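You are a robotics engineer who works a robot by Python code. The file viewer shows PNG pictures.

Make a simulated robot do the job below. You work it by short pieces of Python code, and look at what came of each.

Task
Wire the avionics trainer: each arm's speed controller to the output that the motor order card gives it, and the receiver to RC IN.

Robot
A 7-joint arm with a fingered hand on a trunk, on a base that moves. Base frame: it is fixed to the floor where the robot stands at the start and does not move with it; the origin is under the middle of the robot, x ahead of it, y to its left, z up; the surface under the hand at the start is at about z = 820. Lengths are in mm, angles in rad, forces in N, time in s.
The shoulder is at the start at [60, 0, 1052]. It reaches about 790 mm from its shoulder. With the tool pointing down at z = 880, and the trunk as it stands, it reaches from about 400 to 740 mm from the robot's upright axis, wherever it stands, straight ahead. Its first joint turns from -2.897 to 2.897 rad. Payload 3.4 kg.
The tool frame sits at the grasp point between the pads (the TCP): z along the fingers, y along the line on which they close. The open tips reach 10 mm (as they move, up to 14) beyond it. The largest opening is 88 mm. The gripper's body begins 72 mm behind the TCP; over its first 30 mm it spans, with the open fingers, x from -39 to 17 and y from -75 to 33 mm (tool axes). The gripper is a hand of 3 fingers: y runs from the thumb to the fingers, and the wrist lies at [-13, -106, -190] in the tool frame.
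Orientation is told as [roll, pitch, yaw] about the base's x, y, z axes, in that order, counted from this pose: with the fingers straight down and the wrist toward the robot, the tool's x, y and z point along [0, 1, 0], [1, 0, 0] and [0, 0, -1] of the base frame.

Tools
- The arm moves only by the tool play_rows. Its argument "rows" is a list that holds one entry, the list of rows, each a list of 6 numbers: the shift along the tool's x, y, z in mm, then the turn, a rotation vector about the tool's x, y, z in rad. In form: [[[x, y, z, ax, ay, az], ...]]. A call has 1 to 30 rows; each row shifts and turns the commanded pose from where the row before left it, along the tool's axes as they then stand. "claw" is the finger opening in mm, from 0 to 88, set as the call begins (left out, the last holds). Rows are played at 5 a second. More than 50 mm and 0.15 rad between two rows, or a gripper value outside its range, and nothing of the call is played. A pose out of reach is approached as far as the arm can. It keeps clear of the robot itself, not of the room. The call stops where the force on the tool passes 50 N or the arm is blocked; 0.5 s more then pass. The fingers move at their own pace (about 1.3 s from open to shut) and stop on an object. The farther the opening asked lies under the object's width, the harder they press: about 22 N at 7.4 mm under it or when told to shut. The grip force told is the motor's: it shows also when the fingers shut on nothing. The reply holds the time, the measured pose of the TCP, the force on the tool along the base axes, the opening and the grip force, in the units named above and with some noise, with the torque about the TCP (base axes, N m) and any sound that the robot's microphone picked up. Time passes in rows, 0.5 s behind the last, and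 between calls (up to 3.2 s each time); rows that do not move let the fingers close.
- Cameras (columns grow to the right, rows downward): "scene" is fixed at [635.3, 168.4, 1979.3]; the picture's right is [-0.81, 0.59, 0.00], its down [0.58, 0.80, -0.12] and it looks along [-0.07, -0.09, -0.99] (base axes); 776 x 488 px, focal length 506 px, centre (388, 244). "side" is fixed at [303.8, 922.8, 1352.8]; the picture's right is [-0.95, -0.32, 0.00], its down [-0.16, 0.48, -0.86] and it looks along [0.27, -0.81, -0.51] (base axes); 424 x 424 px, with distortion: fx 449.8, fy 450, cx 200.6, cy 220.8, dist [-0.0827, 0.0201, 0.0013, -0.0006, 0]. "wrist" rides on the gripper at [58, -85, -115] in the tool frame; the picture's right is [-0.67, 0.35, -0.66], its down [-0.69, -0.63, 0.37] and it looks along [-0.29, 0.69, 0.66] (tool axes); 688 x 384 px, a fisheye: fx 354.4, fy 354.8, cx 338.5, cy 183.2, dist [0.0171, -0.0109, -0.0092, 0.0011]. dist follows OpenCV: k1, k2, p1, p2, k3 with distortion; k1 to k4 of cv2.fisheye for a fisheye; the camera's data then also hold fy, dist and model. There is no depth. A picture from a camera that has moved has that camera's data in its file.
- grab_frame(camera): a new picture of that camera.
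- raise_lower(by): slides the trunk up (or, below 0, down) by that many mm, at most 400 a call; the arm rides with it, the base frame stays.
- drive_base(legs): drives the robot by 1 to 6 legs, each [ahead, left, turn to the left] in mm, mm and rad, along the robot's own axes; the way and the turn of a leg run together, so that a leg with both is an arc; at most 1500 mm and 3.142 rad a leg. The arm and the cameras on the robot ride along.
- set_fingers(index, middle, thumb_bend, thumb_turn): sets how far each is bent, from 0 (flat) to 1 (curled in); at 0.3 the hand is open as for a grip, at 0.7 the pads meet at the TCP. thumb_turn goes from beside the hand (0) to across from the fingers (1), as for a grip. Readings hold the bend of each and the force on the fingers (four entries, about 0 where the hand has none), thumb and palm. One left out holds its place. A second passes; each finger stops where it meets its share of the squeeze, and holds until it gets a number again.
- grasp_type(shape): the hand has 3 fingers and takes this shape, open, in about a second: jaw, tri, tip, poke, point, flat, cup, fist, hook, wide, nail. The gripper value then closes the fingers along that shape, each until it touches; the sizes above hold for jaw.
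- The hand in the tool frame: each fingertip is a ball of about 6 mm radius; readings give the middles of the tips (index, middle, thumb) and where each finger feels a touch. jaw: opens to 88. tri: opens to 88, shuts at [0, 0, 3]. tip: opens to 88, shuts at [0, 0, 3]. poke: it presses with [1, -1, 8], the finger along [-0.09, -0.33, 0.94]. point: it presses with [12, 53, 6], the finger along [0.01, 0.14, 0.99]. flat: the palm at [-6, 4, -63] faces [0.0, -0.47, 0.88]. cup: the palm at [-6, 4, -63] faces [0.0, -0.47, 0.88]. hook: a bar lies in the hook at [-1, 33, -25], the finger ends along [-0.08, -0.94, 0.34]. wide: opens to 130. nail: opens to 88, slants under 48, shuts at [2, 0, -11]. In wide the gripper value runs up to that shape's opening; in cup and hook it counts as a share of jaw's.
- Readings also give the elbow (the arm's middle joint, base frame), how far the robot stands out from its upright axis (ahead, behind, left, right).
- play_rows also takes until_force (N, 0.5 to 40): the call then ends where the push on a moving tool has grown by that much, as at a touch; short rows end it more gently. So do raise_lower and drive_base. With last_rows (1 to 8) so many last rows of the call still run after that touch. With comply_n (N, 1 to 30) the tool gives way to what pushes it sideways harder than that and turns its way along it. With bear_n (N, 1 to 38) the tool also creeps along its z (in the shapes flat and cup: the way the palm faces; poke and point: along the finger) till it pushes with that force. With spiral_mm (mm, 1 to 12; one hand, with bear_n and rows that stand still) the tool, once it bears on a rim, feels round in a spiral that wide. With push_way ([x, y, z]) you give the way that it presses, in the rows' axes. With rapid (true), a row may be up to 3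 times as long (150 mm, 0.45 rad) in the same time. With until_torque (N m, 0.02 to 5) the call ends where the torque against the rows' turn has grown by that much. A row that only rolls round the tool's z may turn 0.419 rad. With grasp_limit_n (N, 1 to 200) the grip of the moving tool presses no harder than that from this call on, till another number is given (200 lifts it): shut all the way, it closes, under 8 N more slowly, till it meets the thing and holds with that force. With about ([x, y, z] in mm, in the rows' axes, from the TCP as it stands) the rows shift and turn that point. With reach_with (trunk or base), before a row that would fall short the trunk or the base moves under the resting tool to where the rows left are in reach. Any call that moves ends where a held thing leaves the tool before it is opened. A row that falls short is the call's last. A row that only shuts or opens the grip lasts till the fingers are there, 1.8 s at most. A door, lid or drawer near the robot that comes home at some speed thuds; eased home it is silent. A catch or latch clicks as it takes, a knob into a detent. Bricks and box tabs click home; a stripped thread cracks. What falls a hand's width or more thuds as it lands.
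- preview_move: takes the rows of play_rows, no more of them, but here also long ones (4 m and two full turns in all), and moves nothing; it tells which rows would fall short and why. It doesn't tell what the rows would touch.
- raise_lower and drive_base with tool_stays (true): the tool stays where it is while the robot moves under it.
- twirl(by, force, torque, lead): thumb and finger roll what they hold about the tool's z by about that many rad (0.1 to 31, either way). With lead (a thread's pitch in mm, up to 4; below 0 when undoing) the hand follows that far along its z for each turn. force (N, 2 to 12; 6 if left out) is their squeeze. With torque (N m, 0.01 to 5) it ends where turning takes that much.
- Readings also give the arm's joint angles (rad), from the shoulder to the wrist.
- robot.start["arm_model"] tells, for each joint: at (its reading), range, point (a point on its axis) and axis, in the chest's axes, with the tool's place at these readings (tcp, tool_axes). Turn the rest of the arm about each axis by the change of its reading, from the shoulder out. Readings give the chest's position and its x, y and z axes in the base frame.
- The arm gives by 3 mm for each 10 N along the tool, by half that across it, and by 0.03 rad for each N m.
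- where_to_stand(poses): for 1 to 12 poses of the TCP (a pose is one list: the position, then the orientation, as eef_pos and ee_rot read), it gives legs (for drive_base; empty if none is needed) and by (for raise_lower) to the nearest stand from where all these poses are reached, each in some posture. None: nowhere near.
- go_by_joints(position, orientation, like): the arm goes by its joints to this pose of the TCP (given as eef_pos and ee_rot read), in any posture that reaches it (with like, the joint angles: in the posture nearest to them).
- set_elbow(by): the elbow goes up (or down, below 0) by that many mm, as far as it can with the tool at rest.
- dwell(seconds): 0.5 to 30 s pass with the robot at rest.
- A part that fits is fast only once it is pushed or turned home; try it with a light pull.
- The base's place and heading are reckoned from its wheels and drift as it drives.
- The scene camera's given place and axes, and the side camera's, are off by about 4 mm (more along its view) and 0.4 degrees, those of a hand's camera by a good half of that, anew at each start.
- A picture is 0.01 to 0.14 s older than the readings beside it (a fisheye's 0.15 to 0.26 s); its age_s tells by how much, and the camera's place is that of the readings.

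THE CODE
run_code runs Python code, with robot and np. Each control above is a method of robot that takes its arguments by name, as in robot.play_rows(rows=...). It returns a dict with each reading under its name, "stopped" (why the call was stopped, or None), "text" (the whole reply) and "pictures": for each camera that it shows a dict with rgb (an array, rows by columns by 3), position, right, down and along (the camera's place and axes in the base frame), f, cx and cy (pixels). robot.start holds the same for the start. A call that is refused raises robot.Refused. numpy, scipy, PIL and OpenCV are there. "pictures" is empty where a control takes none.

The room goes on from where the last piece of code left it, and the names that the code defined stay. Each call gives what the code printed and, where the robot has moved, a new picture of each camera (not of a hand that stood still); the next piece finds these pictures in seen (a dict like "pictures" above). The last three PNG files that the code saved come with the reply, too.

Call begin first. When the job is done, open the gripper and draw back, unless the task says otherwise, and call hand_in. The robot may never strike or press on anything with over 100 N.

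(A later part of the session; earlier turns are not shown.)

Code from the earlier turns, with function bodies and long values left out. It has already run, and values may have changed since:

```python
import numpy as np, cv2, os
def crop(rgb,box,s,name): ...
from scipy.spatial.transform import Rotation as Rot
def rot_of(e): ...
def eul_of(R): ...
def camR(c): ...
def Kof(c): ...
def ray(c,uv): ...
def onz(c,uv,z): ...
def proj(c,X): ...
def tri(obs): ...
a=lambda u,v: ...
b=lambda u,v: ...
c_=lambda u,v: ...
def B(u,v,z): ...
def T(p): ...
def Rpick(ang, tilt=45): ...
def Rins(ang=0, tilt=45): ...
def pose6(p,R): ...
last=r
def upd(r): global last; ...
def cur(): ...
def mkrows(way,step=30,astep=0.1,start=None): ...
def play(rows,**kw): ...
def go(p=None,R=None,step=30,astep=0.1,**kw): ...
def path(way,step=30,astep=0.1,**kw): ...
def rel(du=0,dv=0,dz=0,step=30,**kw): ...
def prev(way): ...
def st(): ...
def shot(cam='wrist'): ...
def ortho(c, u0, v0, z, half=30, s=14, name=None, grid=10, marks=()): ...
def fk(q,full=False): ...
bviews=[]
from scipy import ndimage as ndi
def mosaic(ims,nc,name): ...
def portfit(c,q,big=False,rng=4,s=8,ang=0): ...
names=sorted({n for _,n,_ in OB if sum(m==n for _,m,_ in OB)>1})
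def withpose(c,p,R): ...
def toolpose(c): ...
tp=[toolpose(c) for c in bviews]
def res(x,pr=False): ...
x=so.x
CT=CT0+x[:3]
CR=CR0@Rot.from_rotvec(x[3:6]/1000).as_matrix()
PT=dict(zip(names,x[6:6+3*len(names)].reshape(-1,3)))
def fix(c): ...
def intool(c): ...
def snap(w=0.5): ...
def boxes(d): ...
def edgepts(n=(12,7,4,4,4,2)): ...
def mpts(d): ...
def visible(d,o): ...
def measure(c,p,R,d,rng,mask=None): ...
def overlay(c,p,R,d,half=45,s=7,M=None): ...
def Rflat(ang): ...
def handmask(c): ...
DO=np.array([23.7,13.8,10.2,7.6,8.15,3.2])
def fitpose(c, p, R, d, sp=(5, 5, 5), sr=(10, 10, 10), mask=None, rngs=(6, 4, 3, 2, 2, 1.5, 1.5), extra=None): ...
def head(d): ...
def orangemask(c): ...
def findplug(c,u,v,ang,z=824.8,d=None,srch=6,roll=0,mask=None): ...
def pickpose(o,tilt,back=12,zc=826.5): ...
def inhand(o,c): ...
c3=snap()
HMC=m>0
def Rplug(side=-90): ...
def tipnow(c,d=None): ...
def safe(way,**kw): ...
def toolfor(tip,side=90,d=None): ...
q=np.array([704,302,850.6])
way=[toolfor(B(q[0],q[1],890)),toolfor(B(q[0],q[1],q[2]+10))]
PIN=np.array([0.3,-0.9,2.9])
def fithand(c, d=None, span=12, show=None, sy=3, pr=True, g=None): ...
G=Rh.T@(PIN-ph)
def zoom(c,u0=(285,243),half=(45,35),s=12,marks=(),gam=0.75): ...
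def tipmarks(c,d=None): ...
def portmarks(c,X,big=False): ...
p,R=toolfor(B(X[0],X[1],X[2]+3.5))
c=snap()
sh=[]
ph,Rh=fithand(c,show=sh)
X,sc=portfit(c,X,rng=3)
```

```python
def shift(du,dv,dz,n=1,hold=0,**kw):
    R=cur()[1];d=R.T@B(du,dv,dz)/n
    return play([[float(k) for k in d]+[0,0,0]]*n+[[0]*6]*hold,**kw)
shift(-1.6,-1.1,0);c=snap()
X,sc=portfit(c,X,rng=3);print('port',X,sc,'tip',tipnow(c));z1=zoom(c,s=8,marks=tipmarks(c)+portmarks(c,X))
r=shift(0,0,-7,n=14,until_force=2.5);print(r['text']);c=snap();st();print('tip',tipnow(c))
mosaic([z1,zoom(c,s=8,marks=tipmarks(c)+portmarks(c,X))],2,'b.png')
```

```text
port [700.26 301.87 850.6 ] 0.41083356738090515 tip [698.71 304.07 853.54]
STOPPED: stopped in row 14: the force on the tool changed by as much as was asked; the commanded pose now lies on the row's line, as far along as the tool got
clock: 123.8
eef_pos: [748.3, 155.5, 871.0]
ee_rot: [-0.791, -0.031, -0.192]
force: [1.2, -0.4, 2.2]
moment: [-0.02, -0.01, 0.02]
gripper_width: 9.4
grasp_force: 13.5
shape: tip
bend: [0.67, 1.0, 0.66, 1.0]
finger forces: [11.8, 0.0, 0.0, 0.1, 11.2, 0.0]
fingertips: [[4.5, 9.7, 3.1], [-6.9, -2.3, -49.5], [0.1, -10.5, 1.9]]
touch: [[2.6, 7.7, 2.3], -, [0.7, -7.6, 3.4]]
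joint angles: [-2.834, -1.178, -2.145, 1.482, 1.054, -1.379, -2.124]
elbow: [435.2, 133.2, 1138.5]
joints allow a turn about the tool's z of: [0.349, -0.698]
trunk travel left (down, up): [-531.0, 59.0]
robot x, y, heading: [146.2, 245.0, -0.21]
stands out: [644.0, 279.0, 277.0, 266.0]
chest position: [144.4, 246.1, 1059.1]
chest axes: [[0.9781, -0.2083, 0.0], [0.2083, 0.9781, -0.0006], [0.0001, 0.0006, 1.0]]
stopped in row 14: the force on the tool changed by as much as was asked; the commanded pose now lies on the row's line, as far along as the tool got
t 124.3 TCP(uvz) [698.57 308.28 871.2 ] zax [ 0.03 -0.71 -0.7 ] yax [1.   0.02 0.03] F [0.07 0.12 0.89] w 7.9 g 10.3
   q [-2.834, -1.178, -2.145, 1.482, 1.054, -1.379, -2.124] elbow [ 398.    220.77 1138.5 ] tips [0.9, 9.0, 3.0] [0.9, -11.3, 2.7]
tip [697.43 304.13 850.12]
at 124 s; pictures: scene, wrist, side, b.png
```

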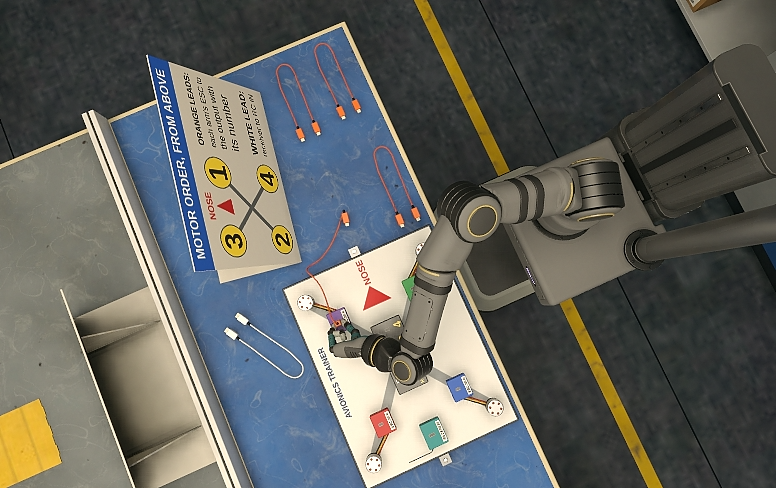

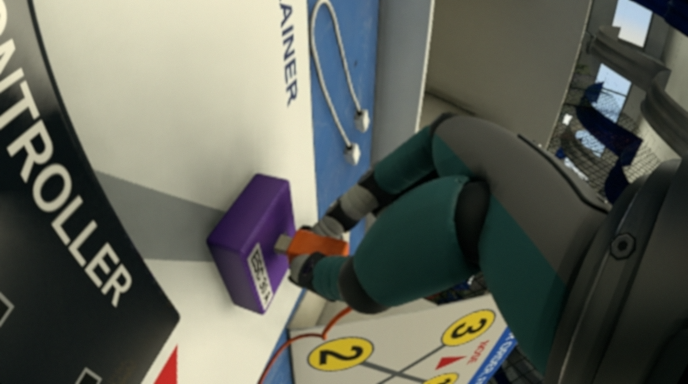

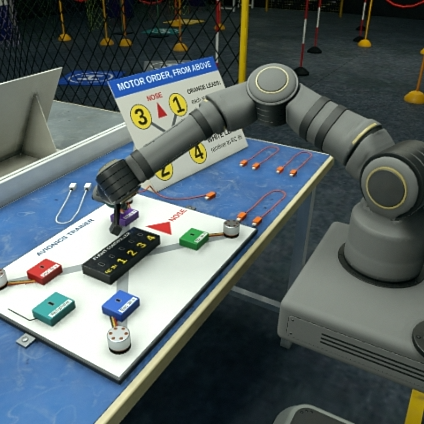

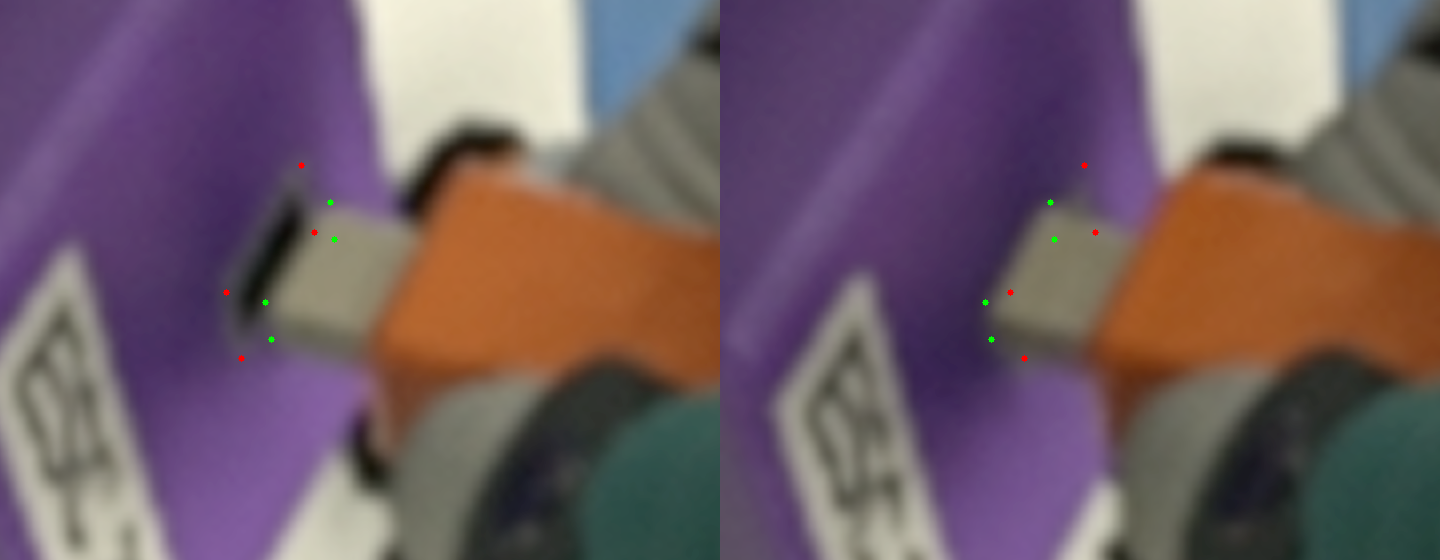

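```python
def gfeat(im,s):
    g=np.log(im.astype(np.float32).mean(2)+25);return ndi.gaussian_filter(g,s*0.25)-ndi.gaussian_filter(g,s*2.0)
def peak(m):
    i,j=np.unravel_index(m.argmax(),m.shape)
    sub=lambda a,b,c:0.5*(a-c)/(a-2*b+c)
    di=sub(*m[i-1:i+2,j]) if 0<i<m.shape[0]-1 else 0; dj=sub(*m[i,j-1:j+2]) if 0<j<m.shape[1]-1 else 0
    return i+di,j+dj,float(m.max())
def match(c,cref,Xr,Xg,half,rng=5,s=5):
    pad=3;hu,hv=half
    t=gfeat(ortho(cref,Xr[0],Xr[1],Xr[2],(hu+pad,hv+pad),s,grid=0),s)[pad*s:-pad*s,pad*s:-pad*s]
    g=gfeat(ortho(c,Xg[0],Xg[1],Xg[2],(hu+rng+pad,hv+rng+pad),s,grid=0),s)[pad*s:-pad*s,pad*s:-pad*s]
    i,j,sc=peak(cv2.matchTemplate(g,t,cv2.TM_CCOEFF_NORMED))
    return np.array([Xg[0]+rng-i/s,Xg[1]+rng-j/s,Xg[2]]),sc
dvs=x[6+3*len(names):].reshape(-1,6)
REF=[]
for i,cc in enumerate(bviews):
    p,R=tp[i];R=Rot.from_rotvec(dvs[i,3:]/1000).as_matrix()@R;p=p+dvs[i,:3];REF.append(withpose(cc,p+R@CT,R@CR))
Xp,sc=portfit(REF[6],[*PT['purple'][:2],850.6],rng=2)
off=np.array([-17,0,0])
Xl,sc=match(c,REF[6],Xp+off,X+off,(6,18));Xport=Xl-off;print('port via label',Xport,sc)
sh=[];p1,R1=fithand(c,show=sh,span=4)
tp_=T(onz(c,proj(intool(c),p1+R1[:,0]*7.3),850.6));print('tip on plane',tp_,'offset',tp_-Xport,'dist',np.linalg.norm(B(*tp_)-c['position']),np.linalg.norm(p1+R1[:,0]*7.3-CT))
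mosaic([ortho(REF[6],Xp[0]-5,Xp[1],850.6,28,10,marks=[Xp[:2]]),ortho(c,Xport[0]-5,Xport[1],850.6,28,10,marks=[Xport[:2],tp_[:2]]),sh[0]],3,'a.png')
```

```text
port via label [699.55 300.74 850.6 ] 0.9023090600967407
in hand [ 6.6  -1.69 13.34] pivot 45.9 axis y -0.019 width [ 0.02 -1.   -0.04] n 43 29 g [-11.9   -0.45   2.76]
tip on plane [697.13 303.9  850.6 ] offset [-2.42  3.16  0.  ] dist 161.09357969543095 161.93891321950872
at 124 s; pictures: a.png
```

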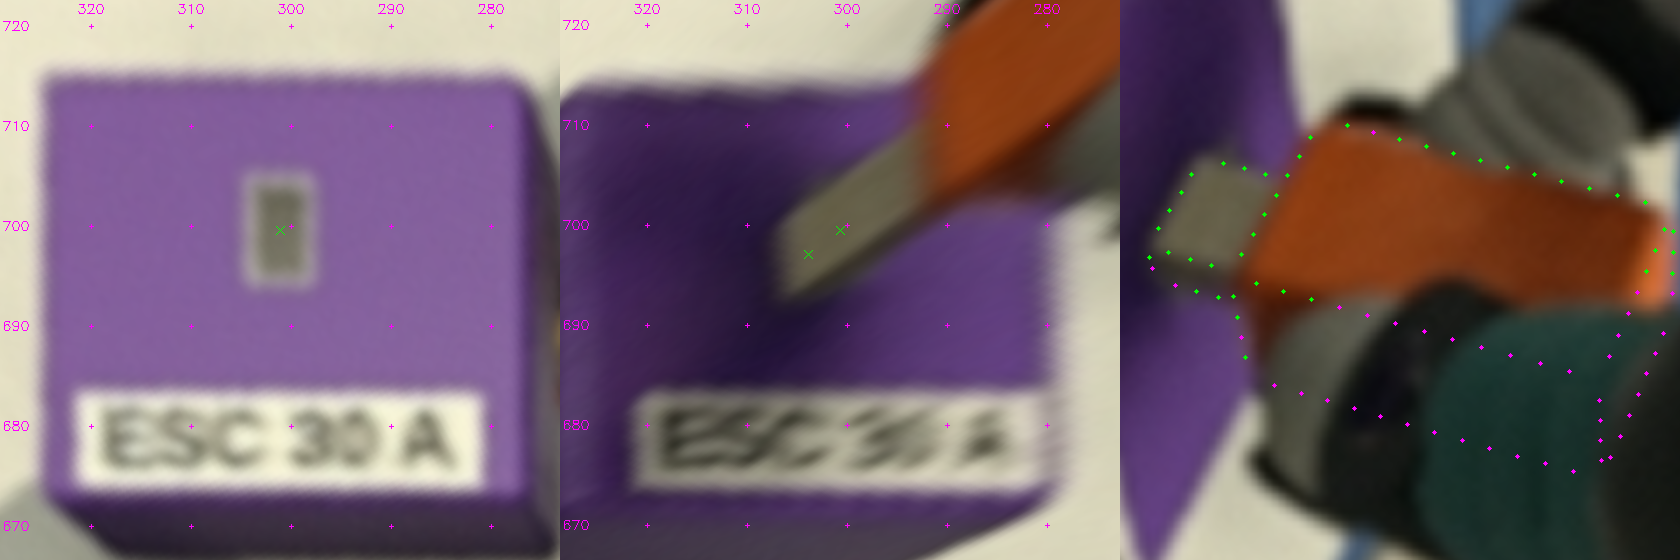

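```python
shift(0,0,2);shift(2.4,-3.2,0);c=snap();z1=zoom(c,s=8)
r=shift(0,0,-7,n=14,until_force=3);print(r['text']);c=snap();st();print('tip',tipnow(c))
Xl,sc=match(c,REF[6],Xp+off,Xport+off,(6,18));Xport=Xl-off;print('port via label',Xport,sc)
sh=[];p1,R1=fithand(c,show=sh,span=4)
tp_=T(onz(c,proj(intool(c),p1+R1[:,0]*7.3),850.6));print('tip on plane',tp_,'offset',tp_-Xport)
mosaic([z1,zoom(c,s=8,marks=portmarks(c,Xport))],2,'b.png')
```

```text
STOPPED: stopped in row 11: the force on the tool changed by as much as was asked; the commanded pose now lies on the row's line, as far along as the tool got
clock: 129.2
eef_pos: [751.0, 152.5, 868.1]
ee_rot: [-0.789, -0.029, -0.193]
force: [0.7, 0.6, 1.3]
moment: [0.0, -0.04, 0.01]
gripper_width: 8.5
grasp_force: 19.7
shape: tip
bend: [0.67, 1.0, 0.66, 1.0]
finger forces: [18.4, 0.0, 0.1, 0.0, 18.2, 0.0]
fingertips: [[0.9, 9.0, 3.0], [-6.9, -2.3, -49.5], [0.1, -11.5, 2.1]]
touch: [[0.6, 7.1, 2.4], -, [0.0, -6.9, 2.4]]
joint angles: [-2.831, -1.185, -2.147, 1.471, 1.047, -1.37, -2.129]
elbow: [432.2, 132.9, 1139.4]
joints allow a turn about the tool's z of: [0.349, -0.524]
trunk travel left (down, up): [-531.0, 59.0]
robot x, y, heading: [146.2, 245.0, -0.21]
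stands out: [646.0, 279.0, 277.0, 266.0]
chest position: [144.5, 246.1, 1059.1]
chest axes: [[0.9781, -0.2083, -0.0001], [0.2083, 0.9781, -0.0006], [0.0002, 0.0006, 1.0]]
stopped in row 11: the force on the tool changed by as much as was asked; the commanded pose now lies on the row's line, as far along as the tool got
t 129.7 TCP(uvz) [703.06 305.45 868.5 ] zax [ 0.03 -0.71 -0.7 ] yax [1.   0.02 0.03] F [ 0.5  -0.14  1.08] w 7.3 g 9.9
   q [-2.833, -1.185, -2.147, 1.471, 1.047, -1.372, -2.129] elbow [ 396.09  223.02 1138.8 ] tips [0.7, 9.8, 3.0] [-0.4, -12.2, 2.8]
tip [701.34 301.58 848.24]
port via label [699.67 302.05 850.6 ] 0.9177554249763489
in hand [ 5.62 -0.95 13.89] pivot 51.6 axis y -0.012 width [-0.04 -1.    0.02] n 41 28 g [-11.91  -0.01   2.67]
tip on plane [699.59 302.81 850.6 ] offset [-0.09  0.76  0.  ]
at 130 s; pictures: scene, wrist, side, b.png
```

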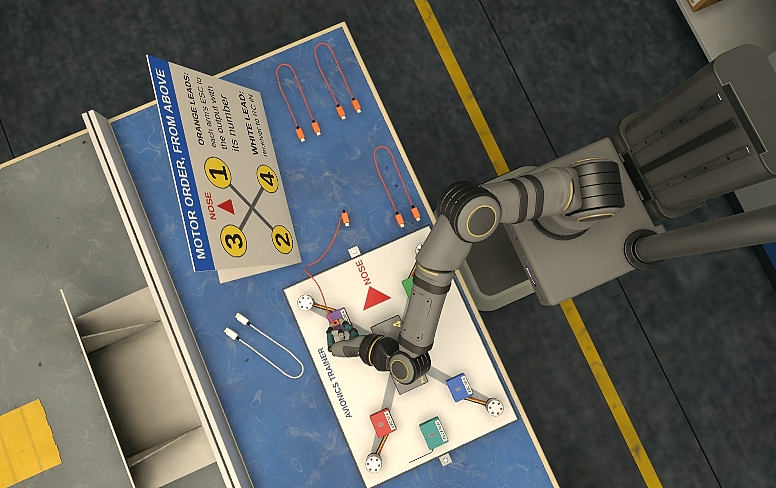

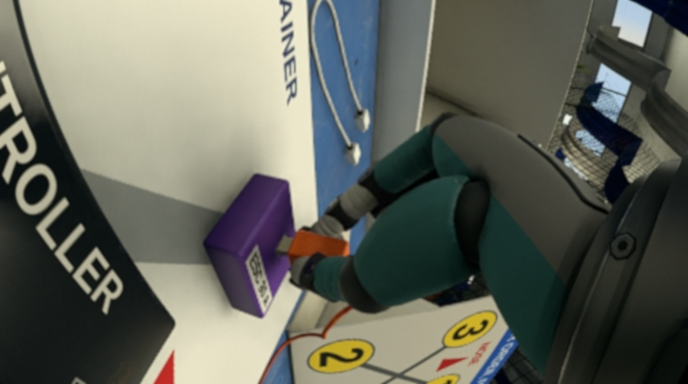

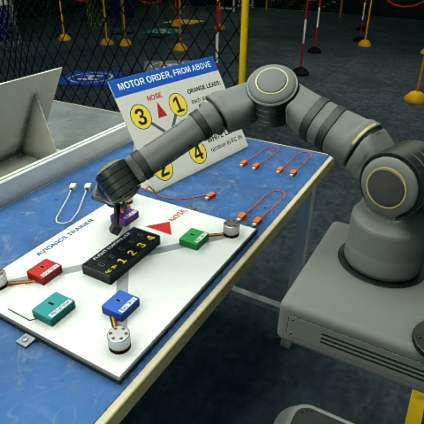

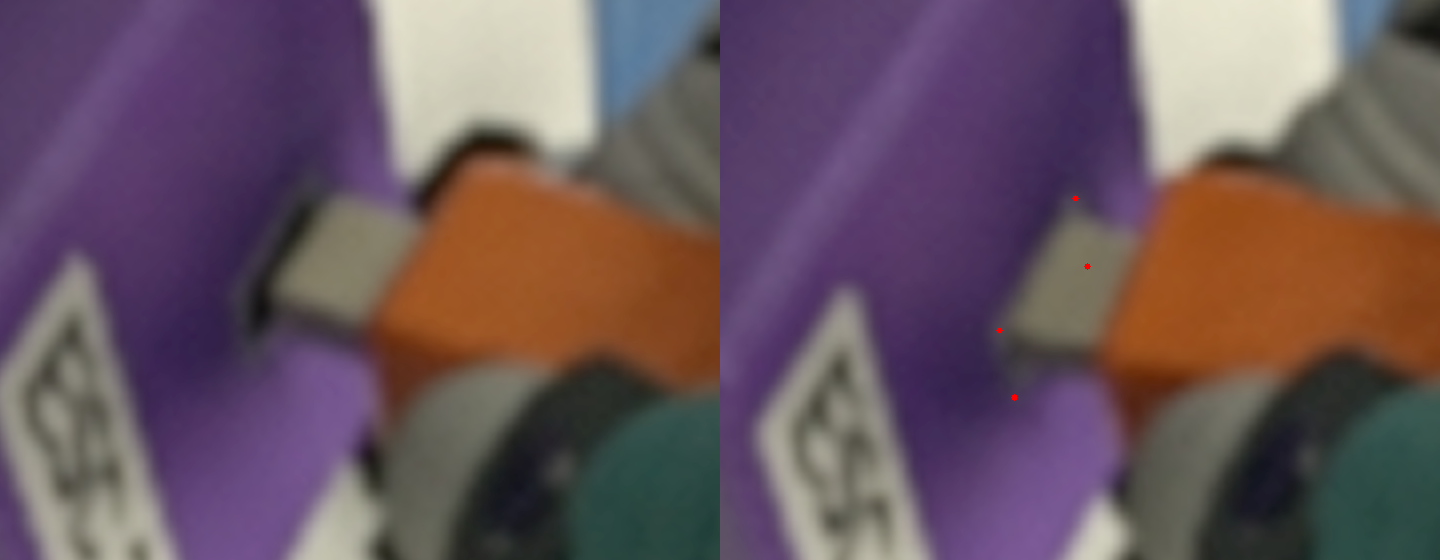

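```python
shift(0,-2.4,-0.3,n=3);c=snap();st();z1=zoom(c,s=8);p1,R1=fithand(c,span=8)
r=shift(0,0,-6,n=12,until_force=4);print(r['force'],r['grasp_force']);c=snap();st();print('tip',tipnow(c))
p1,R1=fithand(c,span=8)
mosaic([z1,zoom(c,s=8)],2,'b.png')
```

```text
t 131.8 TCP(uvz) [703.42 303.28 868.2 ] zax [ 0.03 -0.71 -0.7 ] yax [1.   0.02 0.03] F [0.08 1.21 2.86] w 7.8 g 21.8
   q [-2.824, -1.183, -2.149, 1.477, 1.045, -1.367, -2.128] elbow [ 391.61  218.09 1139.9 ] tips [0.2, 8.7, 3.3] [1.1, -11.2, 2.8]
in hand [ 6.34 -0.81 12.65] pivot 43.3 axis y 0.046 width [ 0.04 -1.    0.02] n 39 29 g [-11.08  -0.37   2.95]
STOPPED: stopped in row 10: the force on the tool changed by as much as was asked; the commanded pose now lies on the row's line, as far along as the tool got
[-1.0, 2.2, 2.4] 21.8
t 134.8 TCP(uvz) [702.84 302.13 865.1 ] zax [ 0.03 -0.71 -0.7 ] yax [1.   0.02 0.03] F [-1.77  1.43  2.8 ] w 7.2 g 22.1
   q [-2.826, -1.189, -2.149, 1.471, 1.044, -1.367, -2.129] elbow [ 396.78  222.66 1135.9 ] tips [0.2, 8.7, 3.3] [0.3, -10.4, 2.0]
tip [701.87 298.59 845.21]
in hand [ 6.74 -1.56 12.36] pivot 41.0 axis y 0.004 width [ 0.02 -1.   -0.02] n 31 21 g [-11.06  -0.63   2.93]
at 135 s; pictures: scene, wrist, side, b.png
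```

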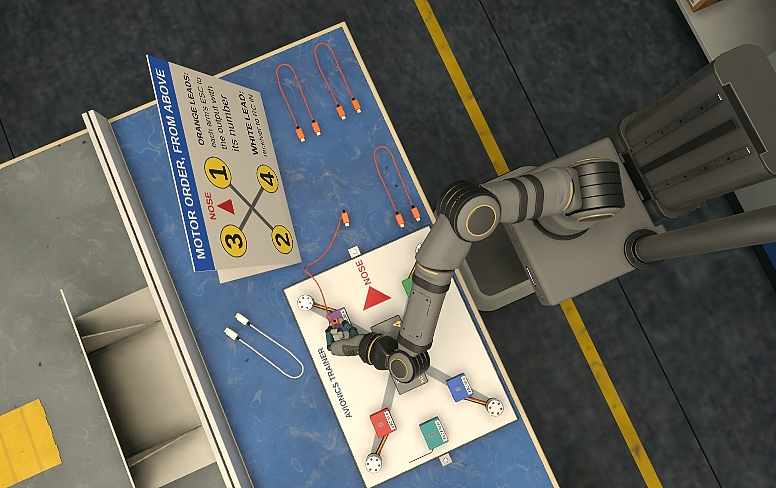

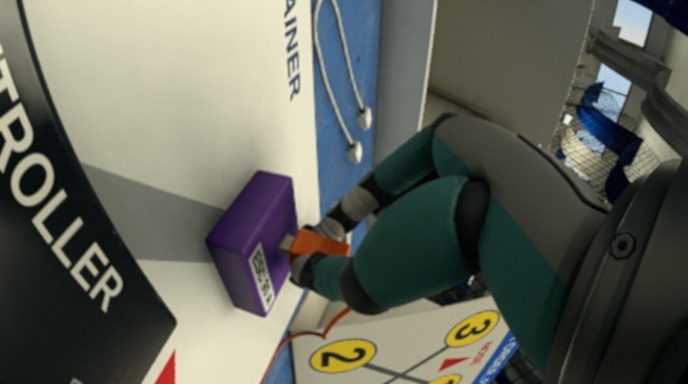

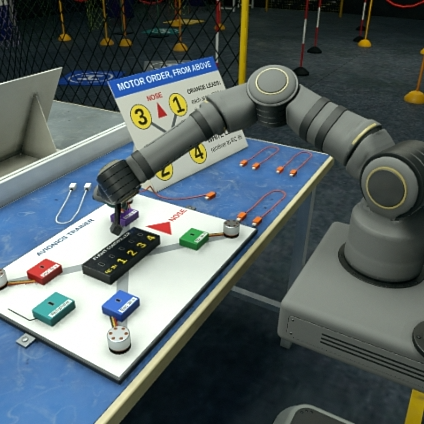

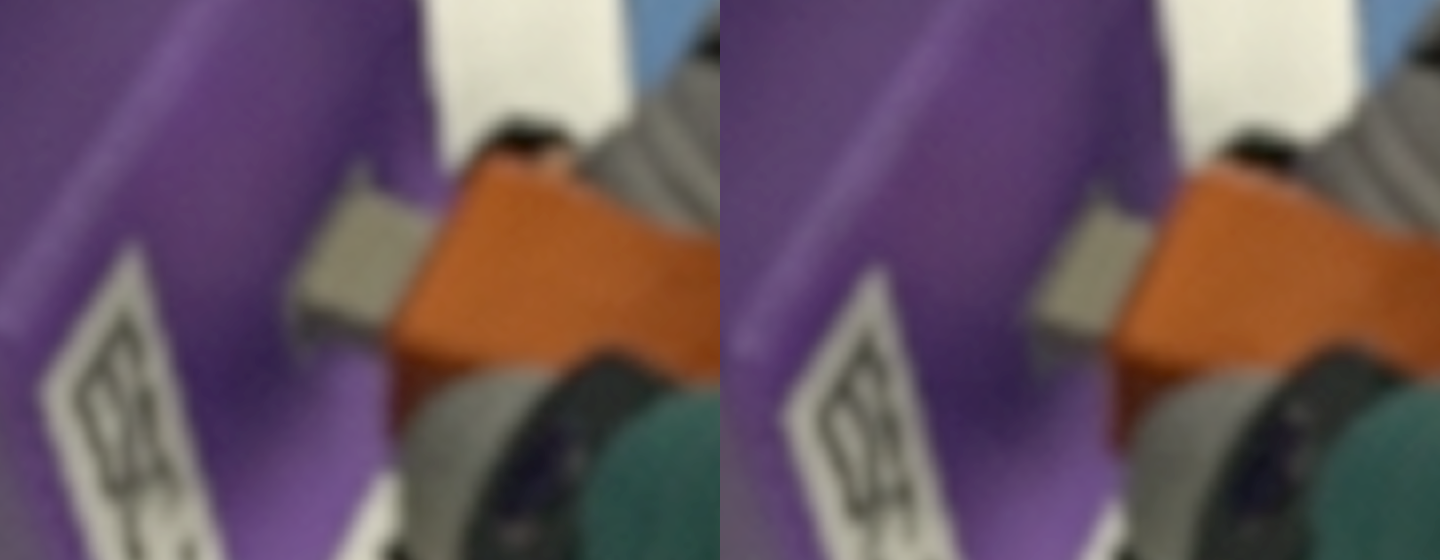

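```python
zs=[]
def Fm(): return T(last.get('mean force',last['force']))
shift(-0.7,0.8,0,hold=2);print(Fm())
for k in range(4):
    r=shift(0,0,-1.2,n=2,hold=3);c=snap(0);F=Fm();print(k,F,'z',cur()[0][2],r['grasp_force'],[l for l in r['text'].split('\n') if 'sound' in l or 'click' in l]);zs.append(zoom(c,s=8))
    if F[2]>12: break
    shift(*np.clip(F[:2]*0.25,-.6,.6),0)
mosaic(zs,2,'b.png')
```

```text
[-0.24  0.37  2.47]
0 [-1.82  0.22  3.21] z 866.6 22.0 []
1 [ 1.86 -0.06  5.28] z 866.4 21.9 []
2 [ 0.13 -0.25  6.75] z 864.4 22.0 []
3 [-0.66  0.67  7.49] z 866.2 21.8 []
at 142 s; pictures: scene, wrist, side, b.png
```

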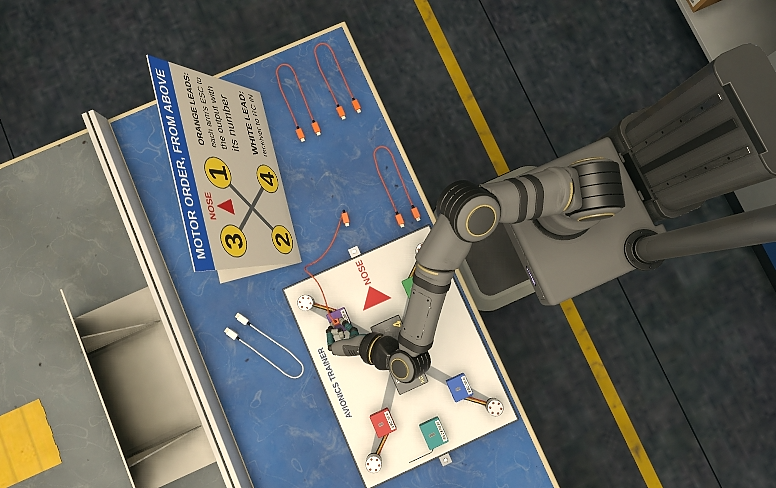

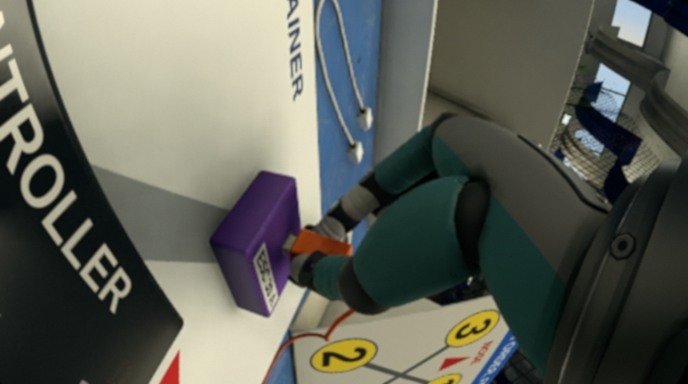

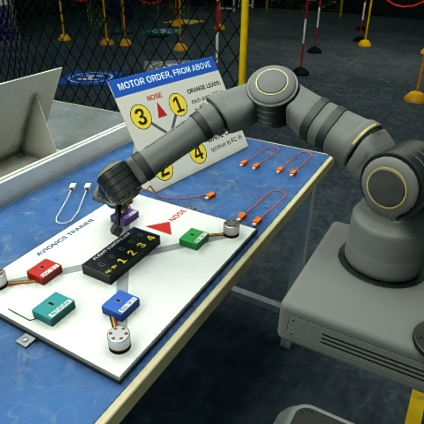

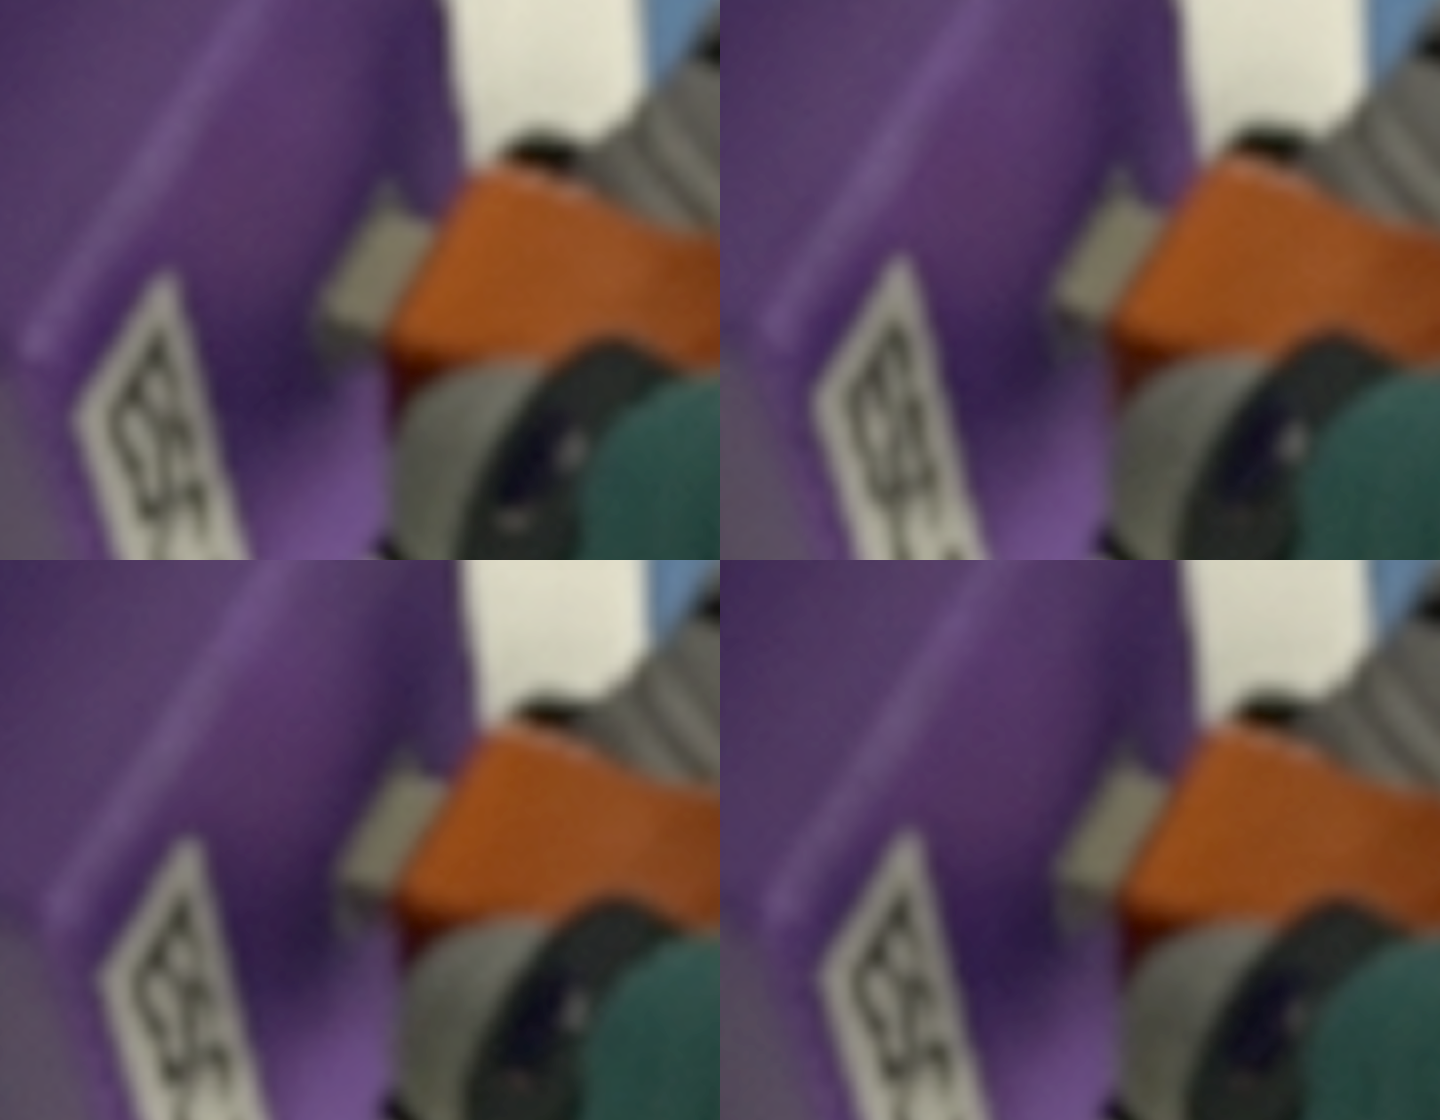

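```python
zs=[]
for k in range(6):
    r=shift(0,0,-1.5,n=2,hold=3);c=snap(0);F=Fm();print(k,F,'z',cur()[0][2],r['grasp_force'],r['touch'] if 'touch' in r else '',[l for l in r['text'].split('\n') if 'sound' in l or 'click' in l]);zs.append(zoom(c,u0=(300,243),s=6))
    if F[2]>15 or 'click' in r['text']: break
    shift(*np.clip(F[:2]*0.2,-.5,.5),0)
mosaic(zs,3,'b.png');print(r['text'])
```

```text
0 [-0.04  0.53  9.14] z 866.4 22.1 [[2.8, 5.2, 2.3], None, [0.0, -7.6, 2.3]] []
SOUND heard snap
1 [0.76 0.53 6.98] z 863.2 22.0 [[1.3, 6.5, 2.5], None, [1.4, -7.8, 2.0]] []
2 [0.58 0.89 7.63] z 861.3 21.7 [[1.0, 6.4, 3.5], None, [1.2, -7.2, 1.8]] []
3 [0.92 2.15 9.48] z 860.9 22.3 [[1.1, 6.1, 3.5], None, [-0.1, -7.4, 2.4]] []
4 [ 1.2  -0.54 12.72] z 860.3 21.7 [[1.1, 6.3, 3.1], None, [0.0, -7.7, 2.1]] []
5 [-3.08  0.4  14.04] z 860.2 22.3 [[0.6, 5.9, 3.0], None, [0.0, -7.4, 3.0]] []
clock: 150.4
eef_pos: [750.1, 153.1, 860.2]
ee_rot: [-0.794, -0.034, -0.193]
force: [-3.7, 0.6, 14.2]
mean force: [-2.93, 1.03, 14.04]
moment: [-0.02, 0.06, 0.02]
gripper_width: 8.0
grasp_force: 22.3
shape: tip
bend: [0.68, 1.0, 0.66, 1.0]
finger forces: [20.0, 0.0, 0.0, 0.1, 23.2, 0.1]
fingertips: [[0.9, 9.4, 3.8], [-7.7, -1.9, -48.7], [0.4, -10.5, 2.0]]
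touch: [[0.6, 5.9, 3.0], -, [0.0, -7.4, 3.0]]
joint angles: [-2.84, -1.21, -2.157, 1.459, 1.028, -1.37, -2.119]
elbow: [433.8, 137.1, 1128.5]
joints allow a turn about the tool's z of: [0.349, -0.698]
trunk travel left (down, up): [-531.0, 59.0]
robot x, y, heading: [146.2, 245.0, -0.21]
stands out: [646.0, 279.0, 277.0, 266.0]
chest position: [142.9, 248.2, 1057.6]
chest axes: [[0.9781, -0.2083, 0.0015], [0.2083, 0.9781, -0.0006], [-0.0014, 0.0009, 1.0]]
at 151 s; pictures: scene, wrist, side, b.png
```

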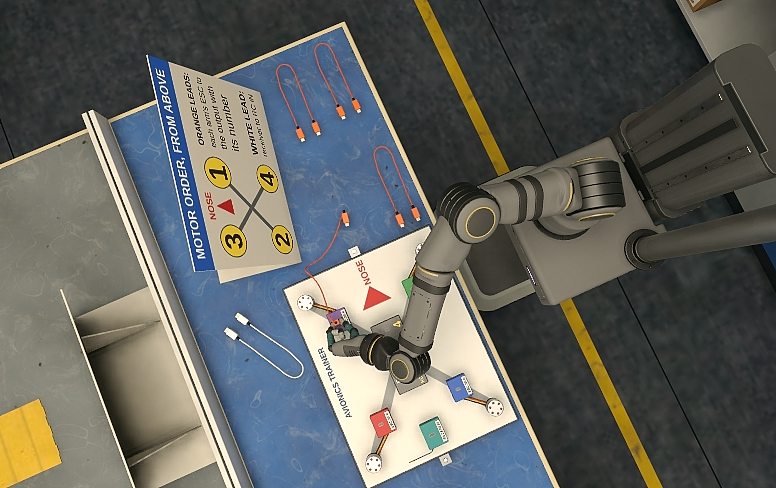

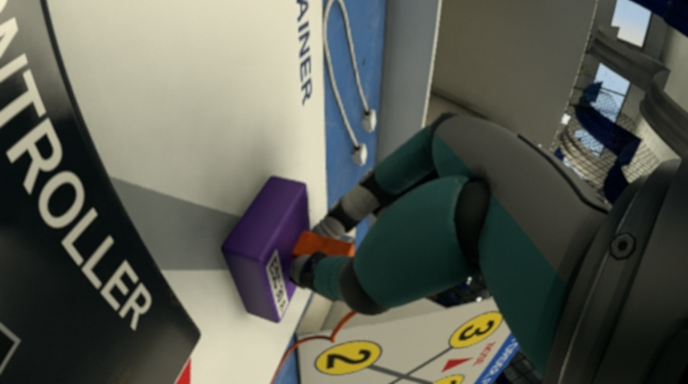

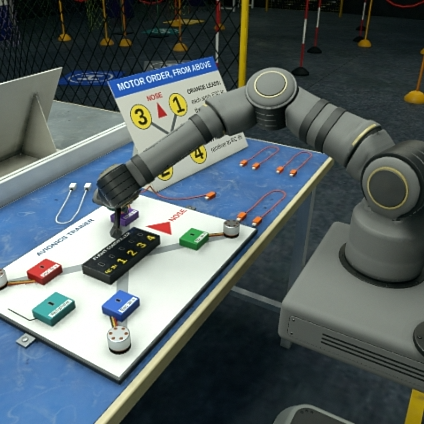

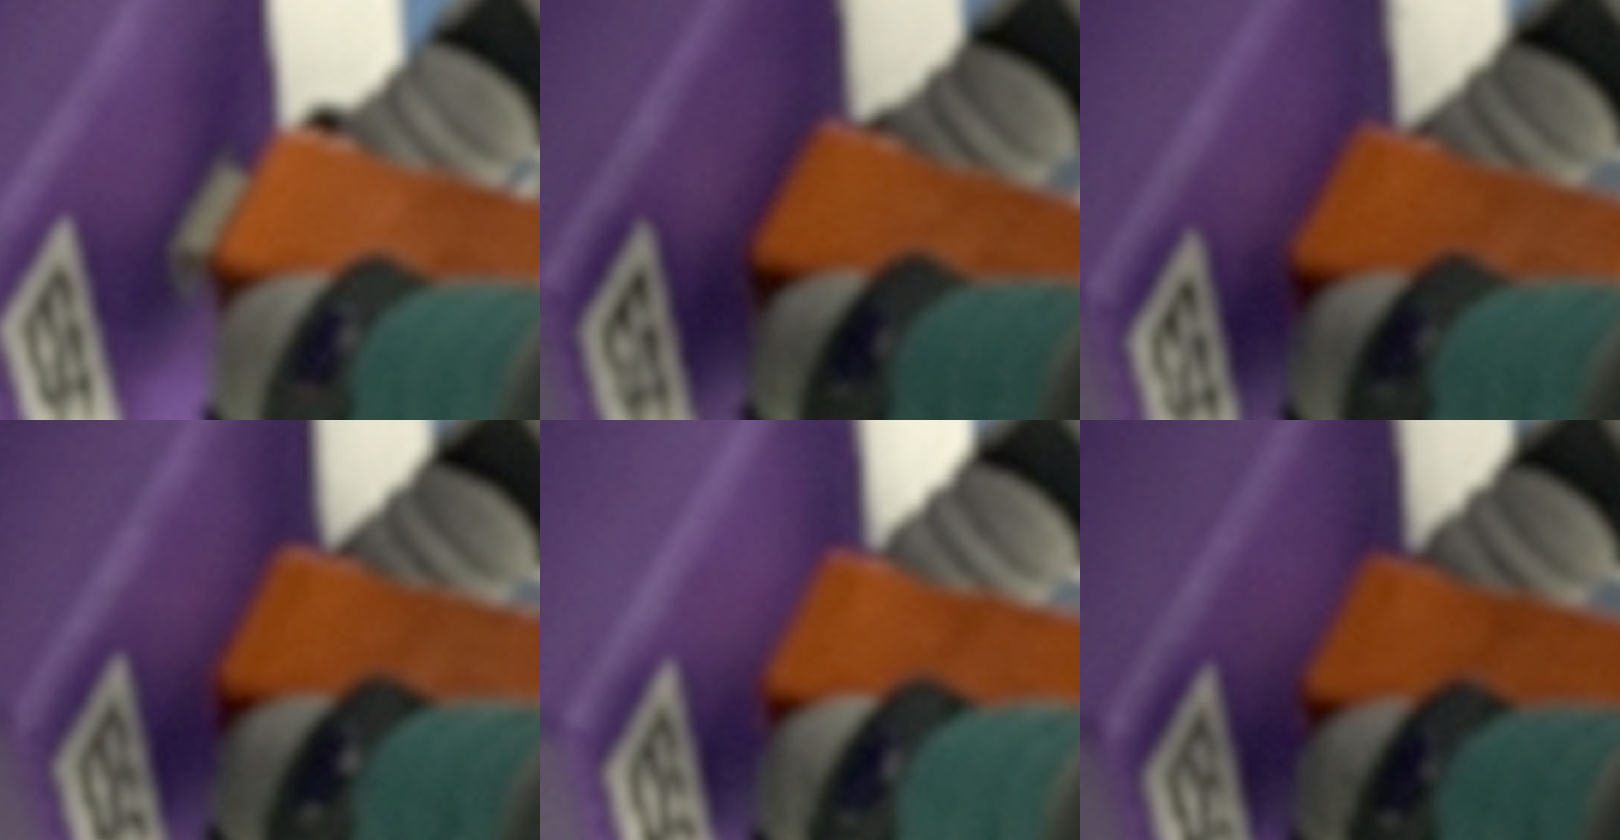

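```python
def unload(target=-1.5,n=10):
    for k in range(n):
        F=Fm()
        if F[2]<target+0.6: break
        dz=float(np.clip((F[2]-target)*0.35,0.4,3))
        shift(*np.clip(F[:2]*0.15,-.5,.5),dz,n=2,hold=3);print('  unload',Fm())
unload();c=snap(0);z1=zoom(c,u0=(300,243),s=6)
shift(0,0,-0.5)
r=play([[0]*6]*4,claw=30);st()
r=play([[0,0,-5,0,0,0]]*6);c=snap();st()
mosaic([z1,zoom(c,u0=(290,225),s=6)],2,'b.png')
rel(dv=20,dz=60);c=snap()
crop(shot('side')['rgb'],(40,100,300,280),4,'a.png')
```

```text
unload [-2.77  0.58  9.8 ]
  unload [1.02 0.22 3.56]
  unload [1.47 0.07 2.05]
  unload [1.39 0.53 1.63]
  unload [ 1.28  1.19 -0.4 ]
  unload [ 0.97 -0.92 -1.01]
t 161.4 TCP(uvz) [702.03 302.57 864.5 ] zax [ 0.03 -0.71 -0.7 ] yax [1.   0.02 0.03] F [ 0.12  0.34 -0.33] w 28.9 g 0.1
   q [-2.826, -1.194, -2.147, 1.48, 1.037, -1.372, -2.121] elbow [ 396.69  218.25 1137.4 ] tips [0.0, 20.9, 3.1] [1.4, -22.0, 3.4]
t 163.6 TCP(uvz) [700.55 326.38 885.7 ] zax [ 0.03 -0.71 -0.7 ] yax [1.   0.02 0.03] F [ 0.06 -0.37  0.43] w 28.9 g 0.1
   q [-2.859, -1.189, -2.093, 1.452, 1.056, -1.431, -2.159] elbow [ 398.12  229.8  1140.6 ] tips [0.0, 20.9, 3.1] [1.4, -22.0, 3.4]
at 165 s; pictures: scene, wrist, side, b.png, a.png
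```

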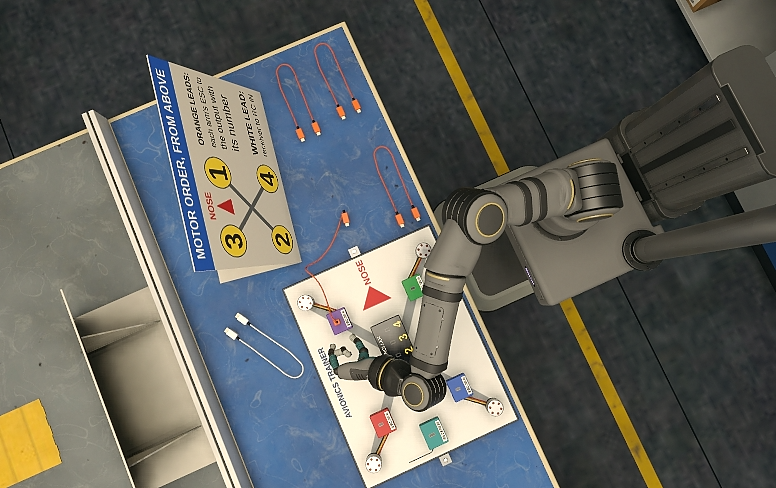

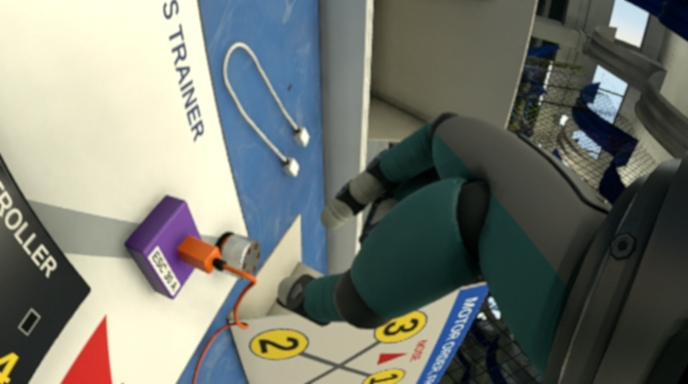

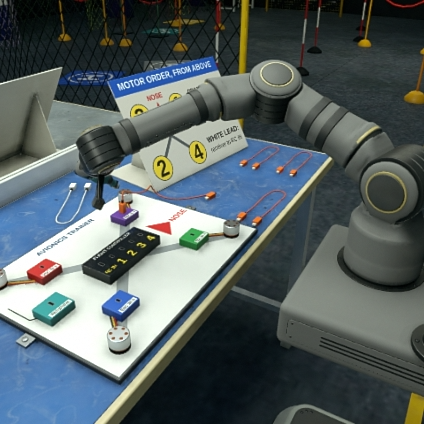

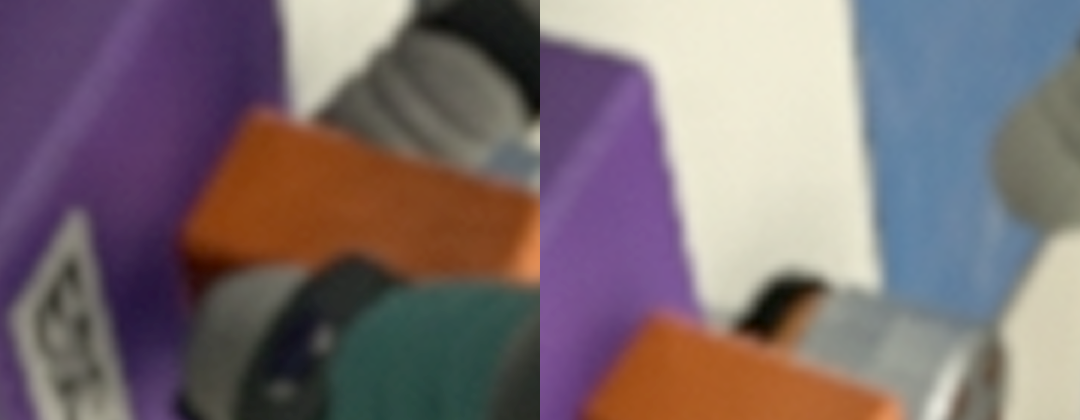

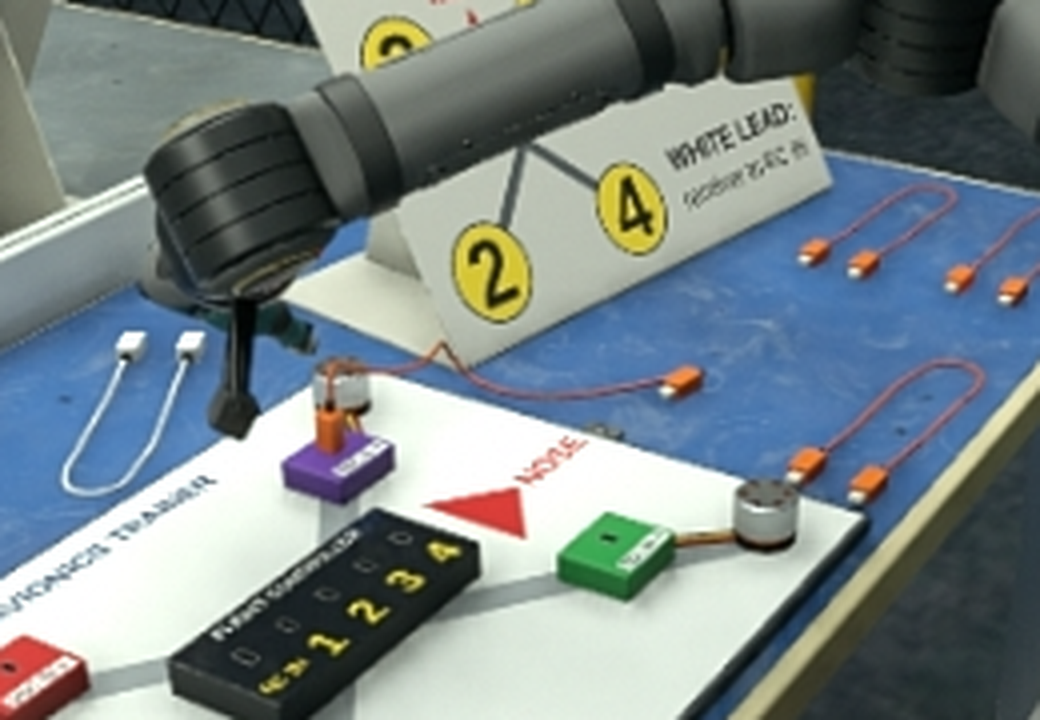

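```python
def Rroll(t): return Rpick(90,t)   # t=50 pick pose, t=-40 plugging pose
safe([(B(660,400,970),Rroll(-20)),(B(660,440,960),Rroll(20))]);st()
nv=[]
for p,t in [((720,490,905),40),((650,560,905),45),((560,500,905),45),((580,400,905),40),((620,380,905),35),((560,260,905),40),((600,240,930),30)]:
    try: safe([(B(*p),Rroll(t))])
    except RuntimeError as e: print(p,e);continue
    nv.append(snap());st()
mosaic([k['rgb'] for k in nv],2,'a.png')
```

```text
t 168.0 TCP(uvz) [662.03 440.26 960.6 ] zax [ 0.01  0.34 -0.94] yax [ 1.   -0.01  0.01] F [ 0.06 -0.29 -0.4 ] w 28.9 g 0.1
   q [-2.384, -1.21, -1.58, 1.731, 1.471, -0.909, -1.883] elbow [ 350.7   128.73 1139.4 ] tips [0.0, 20.9, 3.1] [1.4, -22.0, 3.4]
t 169.8 TCP(uvz) [718.24 492.29 902.  ] zax [-0.01  0.64 -0.77] yax [ 1.    0.   -0.01] F [-0.17 -0.09  0.01] w 28.9 g 0.0
   q [-2.567, -1.342, -1.841, 1.459, 1.641, -0.442, -1.946] elbow [ 380.92  160.2  1104.4 ] tips [0.0, 20.9, 3.1] [1.4, -22.0, 3.4]
t 171.6 TCP(uvz) [651.94 557.94 907.2 ] zax [ 0.01  0.71 -0.7 ] yax [ 1.   -0.    0.01] F [-0.19  0.3  -0.11] w 28.9 g 0.0
   q [-2.597, -1.21, -1.899, 1.747, 1.045, -0.368, -1.108] elbow [ 381.27  168.66 1131.9 ] tips [0.0, 20.9, 3.1] [1.4, -22.0, 3.4]
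t 174.0 TCP(uvz) [559.96 499.13 907.2 ] zax [-0.    0.71 -0.71] yax [1.   0.01 0.  ] F [ 0.03 -0.14 -0.11] w 28.9 g 0.0
   q [-2.206, -1.197, -1.765, 2.225, 0.806, -0.463, -0.937] elbow [ 322.39   95.01 1137.3 ] tips [0.0, 20.9, 3.1] [1.4, -22.0, 3.4]
t 175.9 TCP(uvz) [580.42 401.45 905.2 ] zax [-0.    0.64 -0.77] yax [ 1. -0. -0.] F [ 0.03  0.15 -0.21] w 28.9 g 0.1
   q [-2.04, -0.881, -1.909, 2.187, 1.021, -0.094, -1.108] elbow [ 273.86   99.21 1207.9 ] tips [0.0, 20.9, 3.1] [1.4, -22.0, 3.4]
t 177.4 TCP(uvz) [620.4  379.79 904.6 ] zax [-0.    0.57 -0.82] yax [ 1.  0. -0.] F [-0.41 -0.06 -0.04] w 28.9 g 0.0
   q [-2.328, -0.651, -2.241, 2.014, 1.117, 0.12, -1.065] elbow [ 289.71  164.12 1249.6 ] tips [0.0, 20.9, 3.1] [1.4, -22.0, 3.4]
t 179.3 TCP(uvz) [557.52 257.13 900.4 ] zax [ 0.    0.64 -0.77] yax [ 1. -0.  0.] F [ 0.23  0.13 -0.17] w 28.9 g 0.1
   q [-1.855, -0.62, -2.222, 2.15, 1.018, 0.443, -1.218] elbow [ 222.68  117.77 1251.3 ] tips [0.0, 20.9, 3.1] [1.4, -22.0, 3.4]
t 180.8 TCP(uvz) [602.12 240.65 931.1 ] zax [-0.    0.5  -0.87] yax [ 1.  0. -0.] F [ 0.15 -0.31  0.12] w 28.9 g 0.0
   q [-2.046, -0.515, -2.307, 1.97, 0.724, 0.436, -0.852] elbow [ 240.93  149.76 1264.5 ] tips [0.0, 20.9, 3.1] [1.4, -22.0, 3.4]
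at 181 s; pictures: scene, wrist, side, a.png
```

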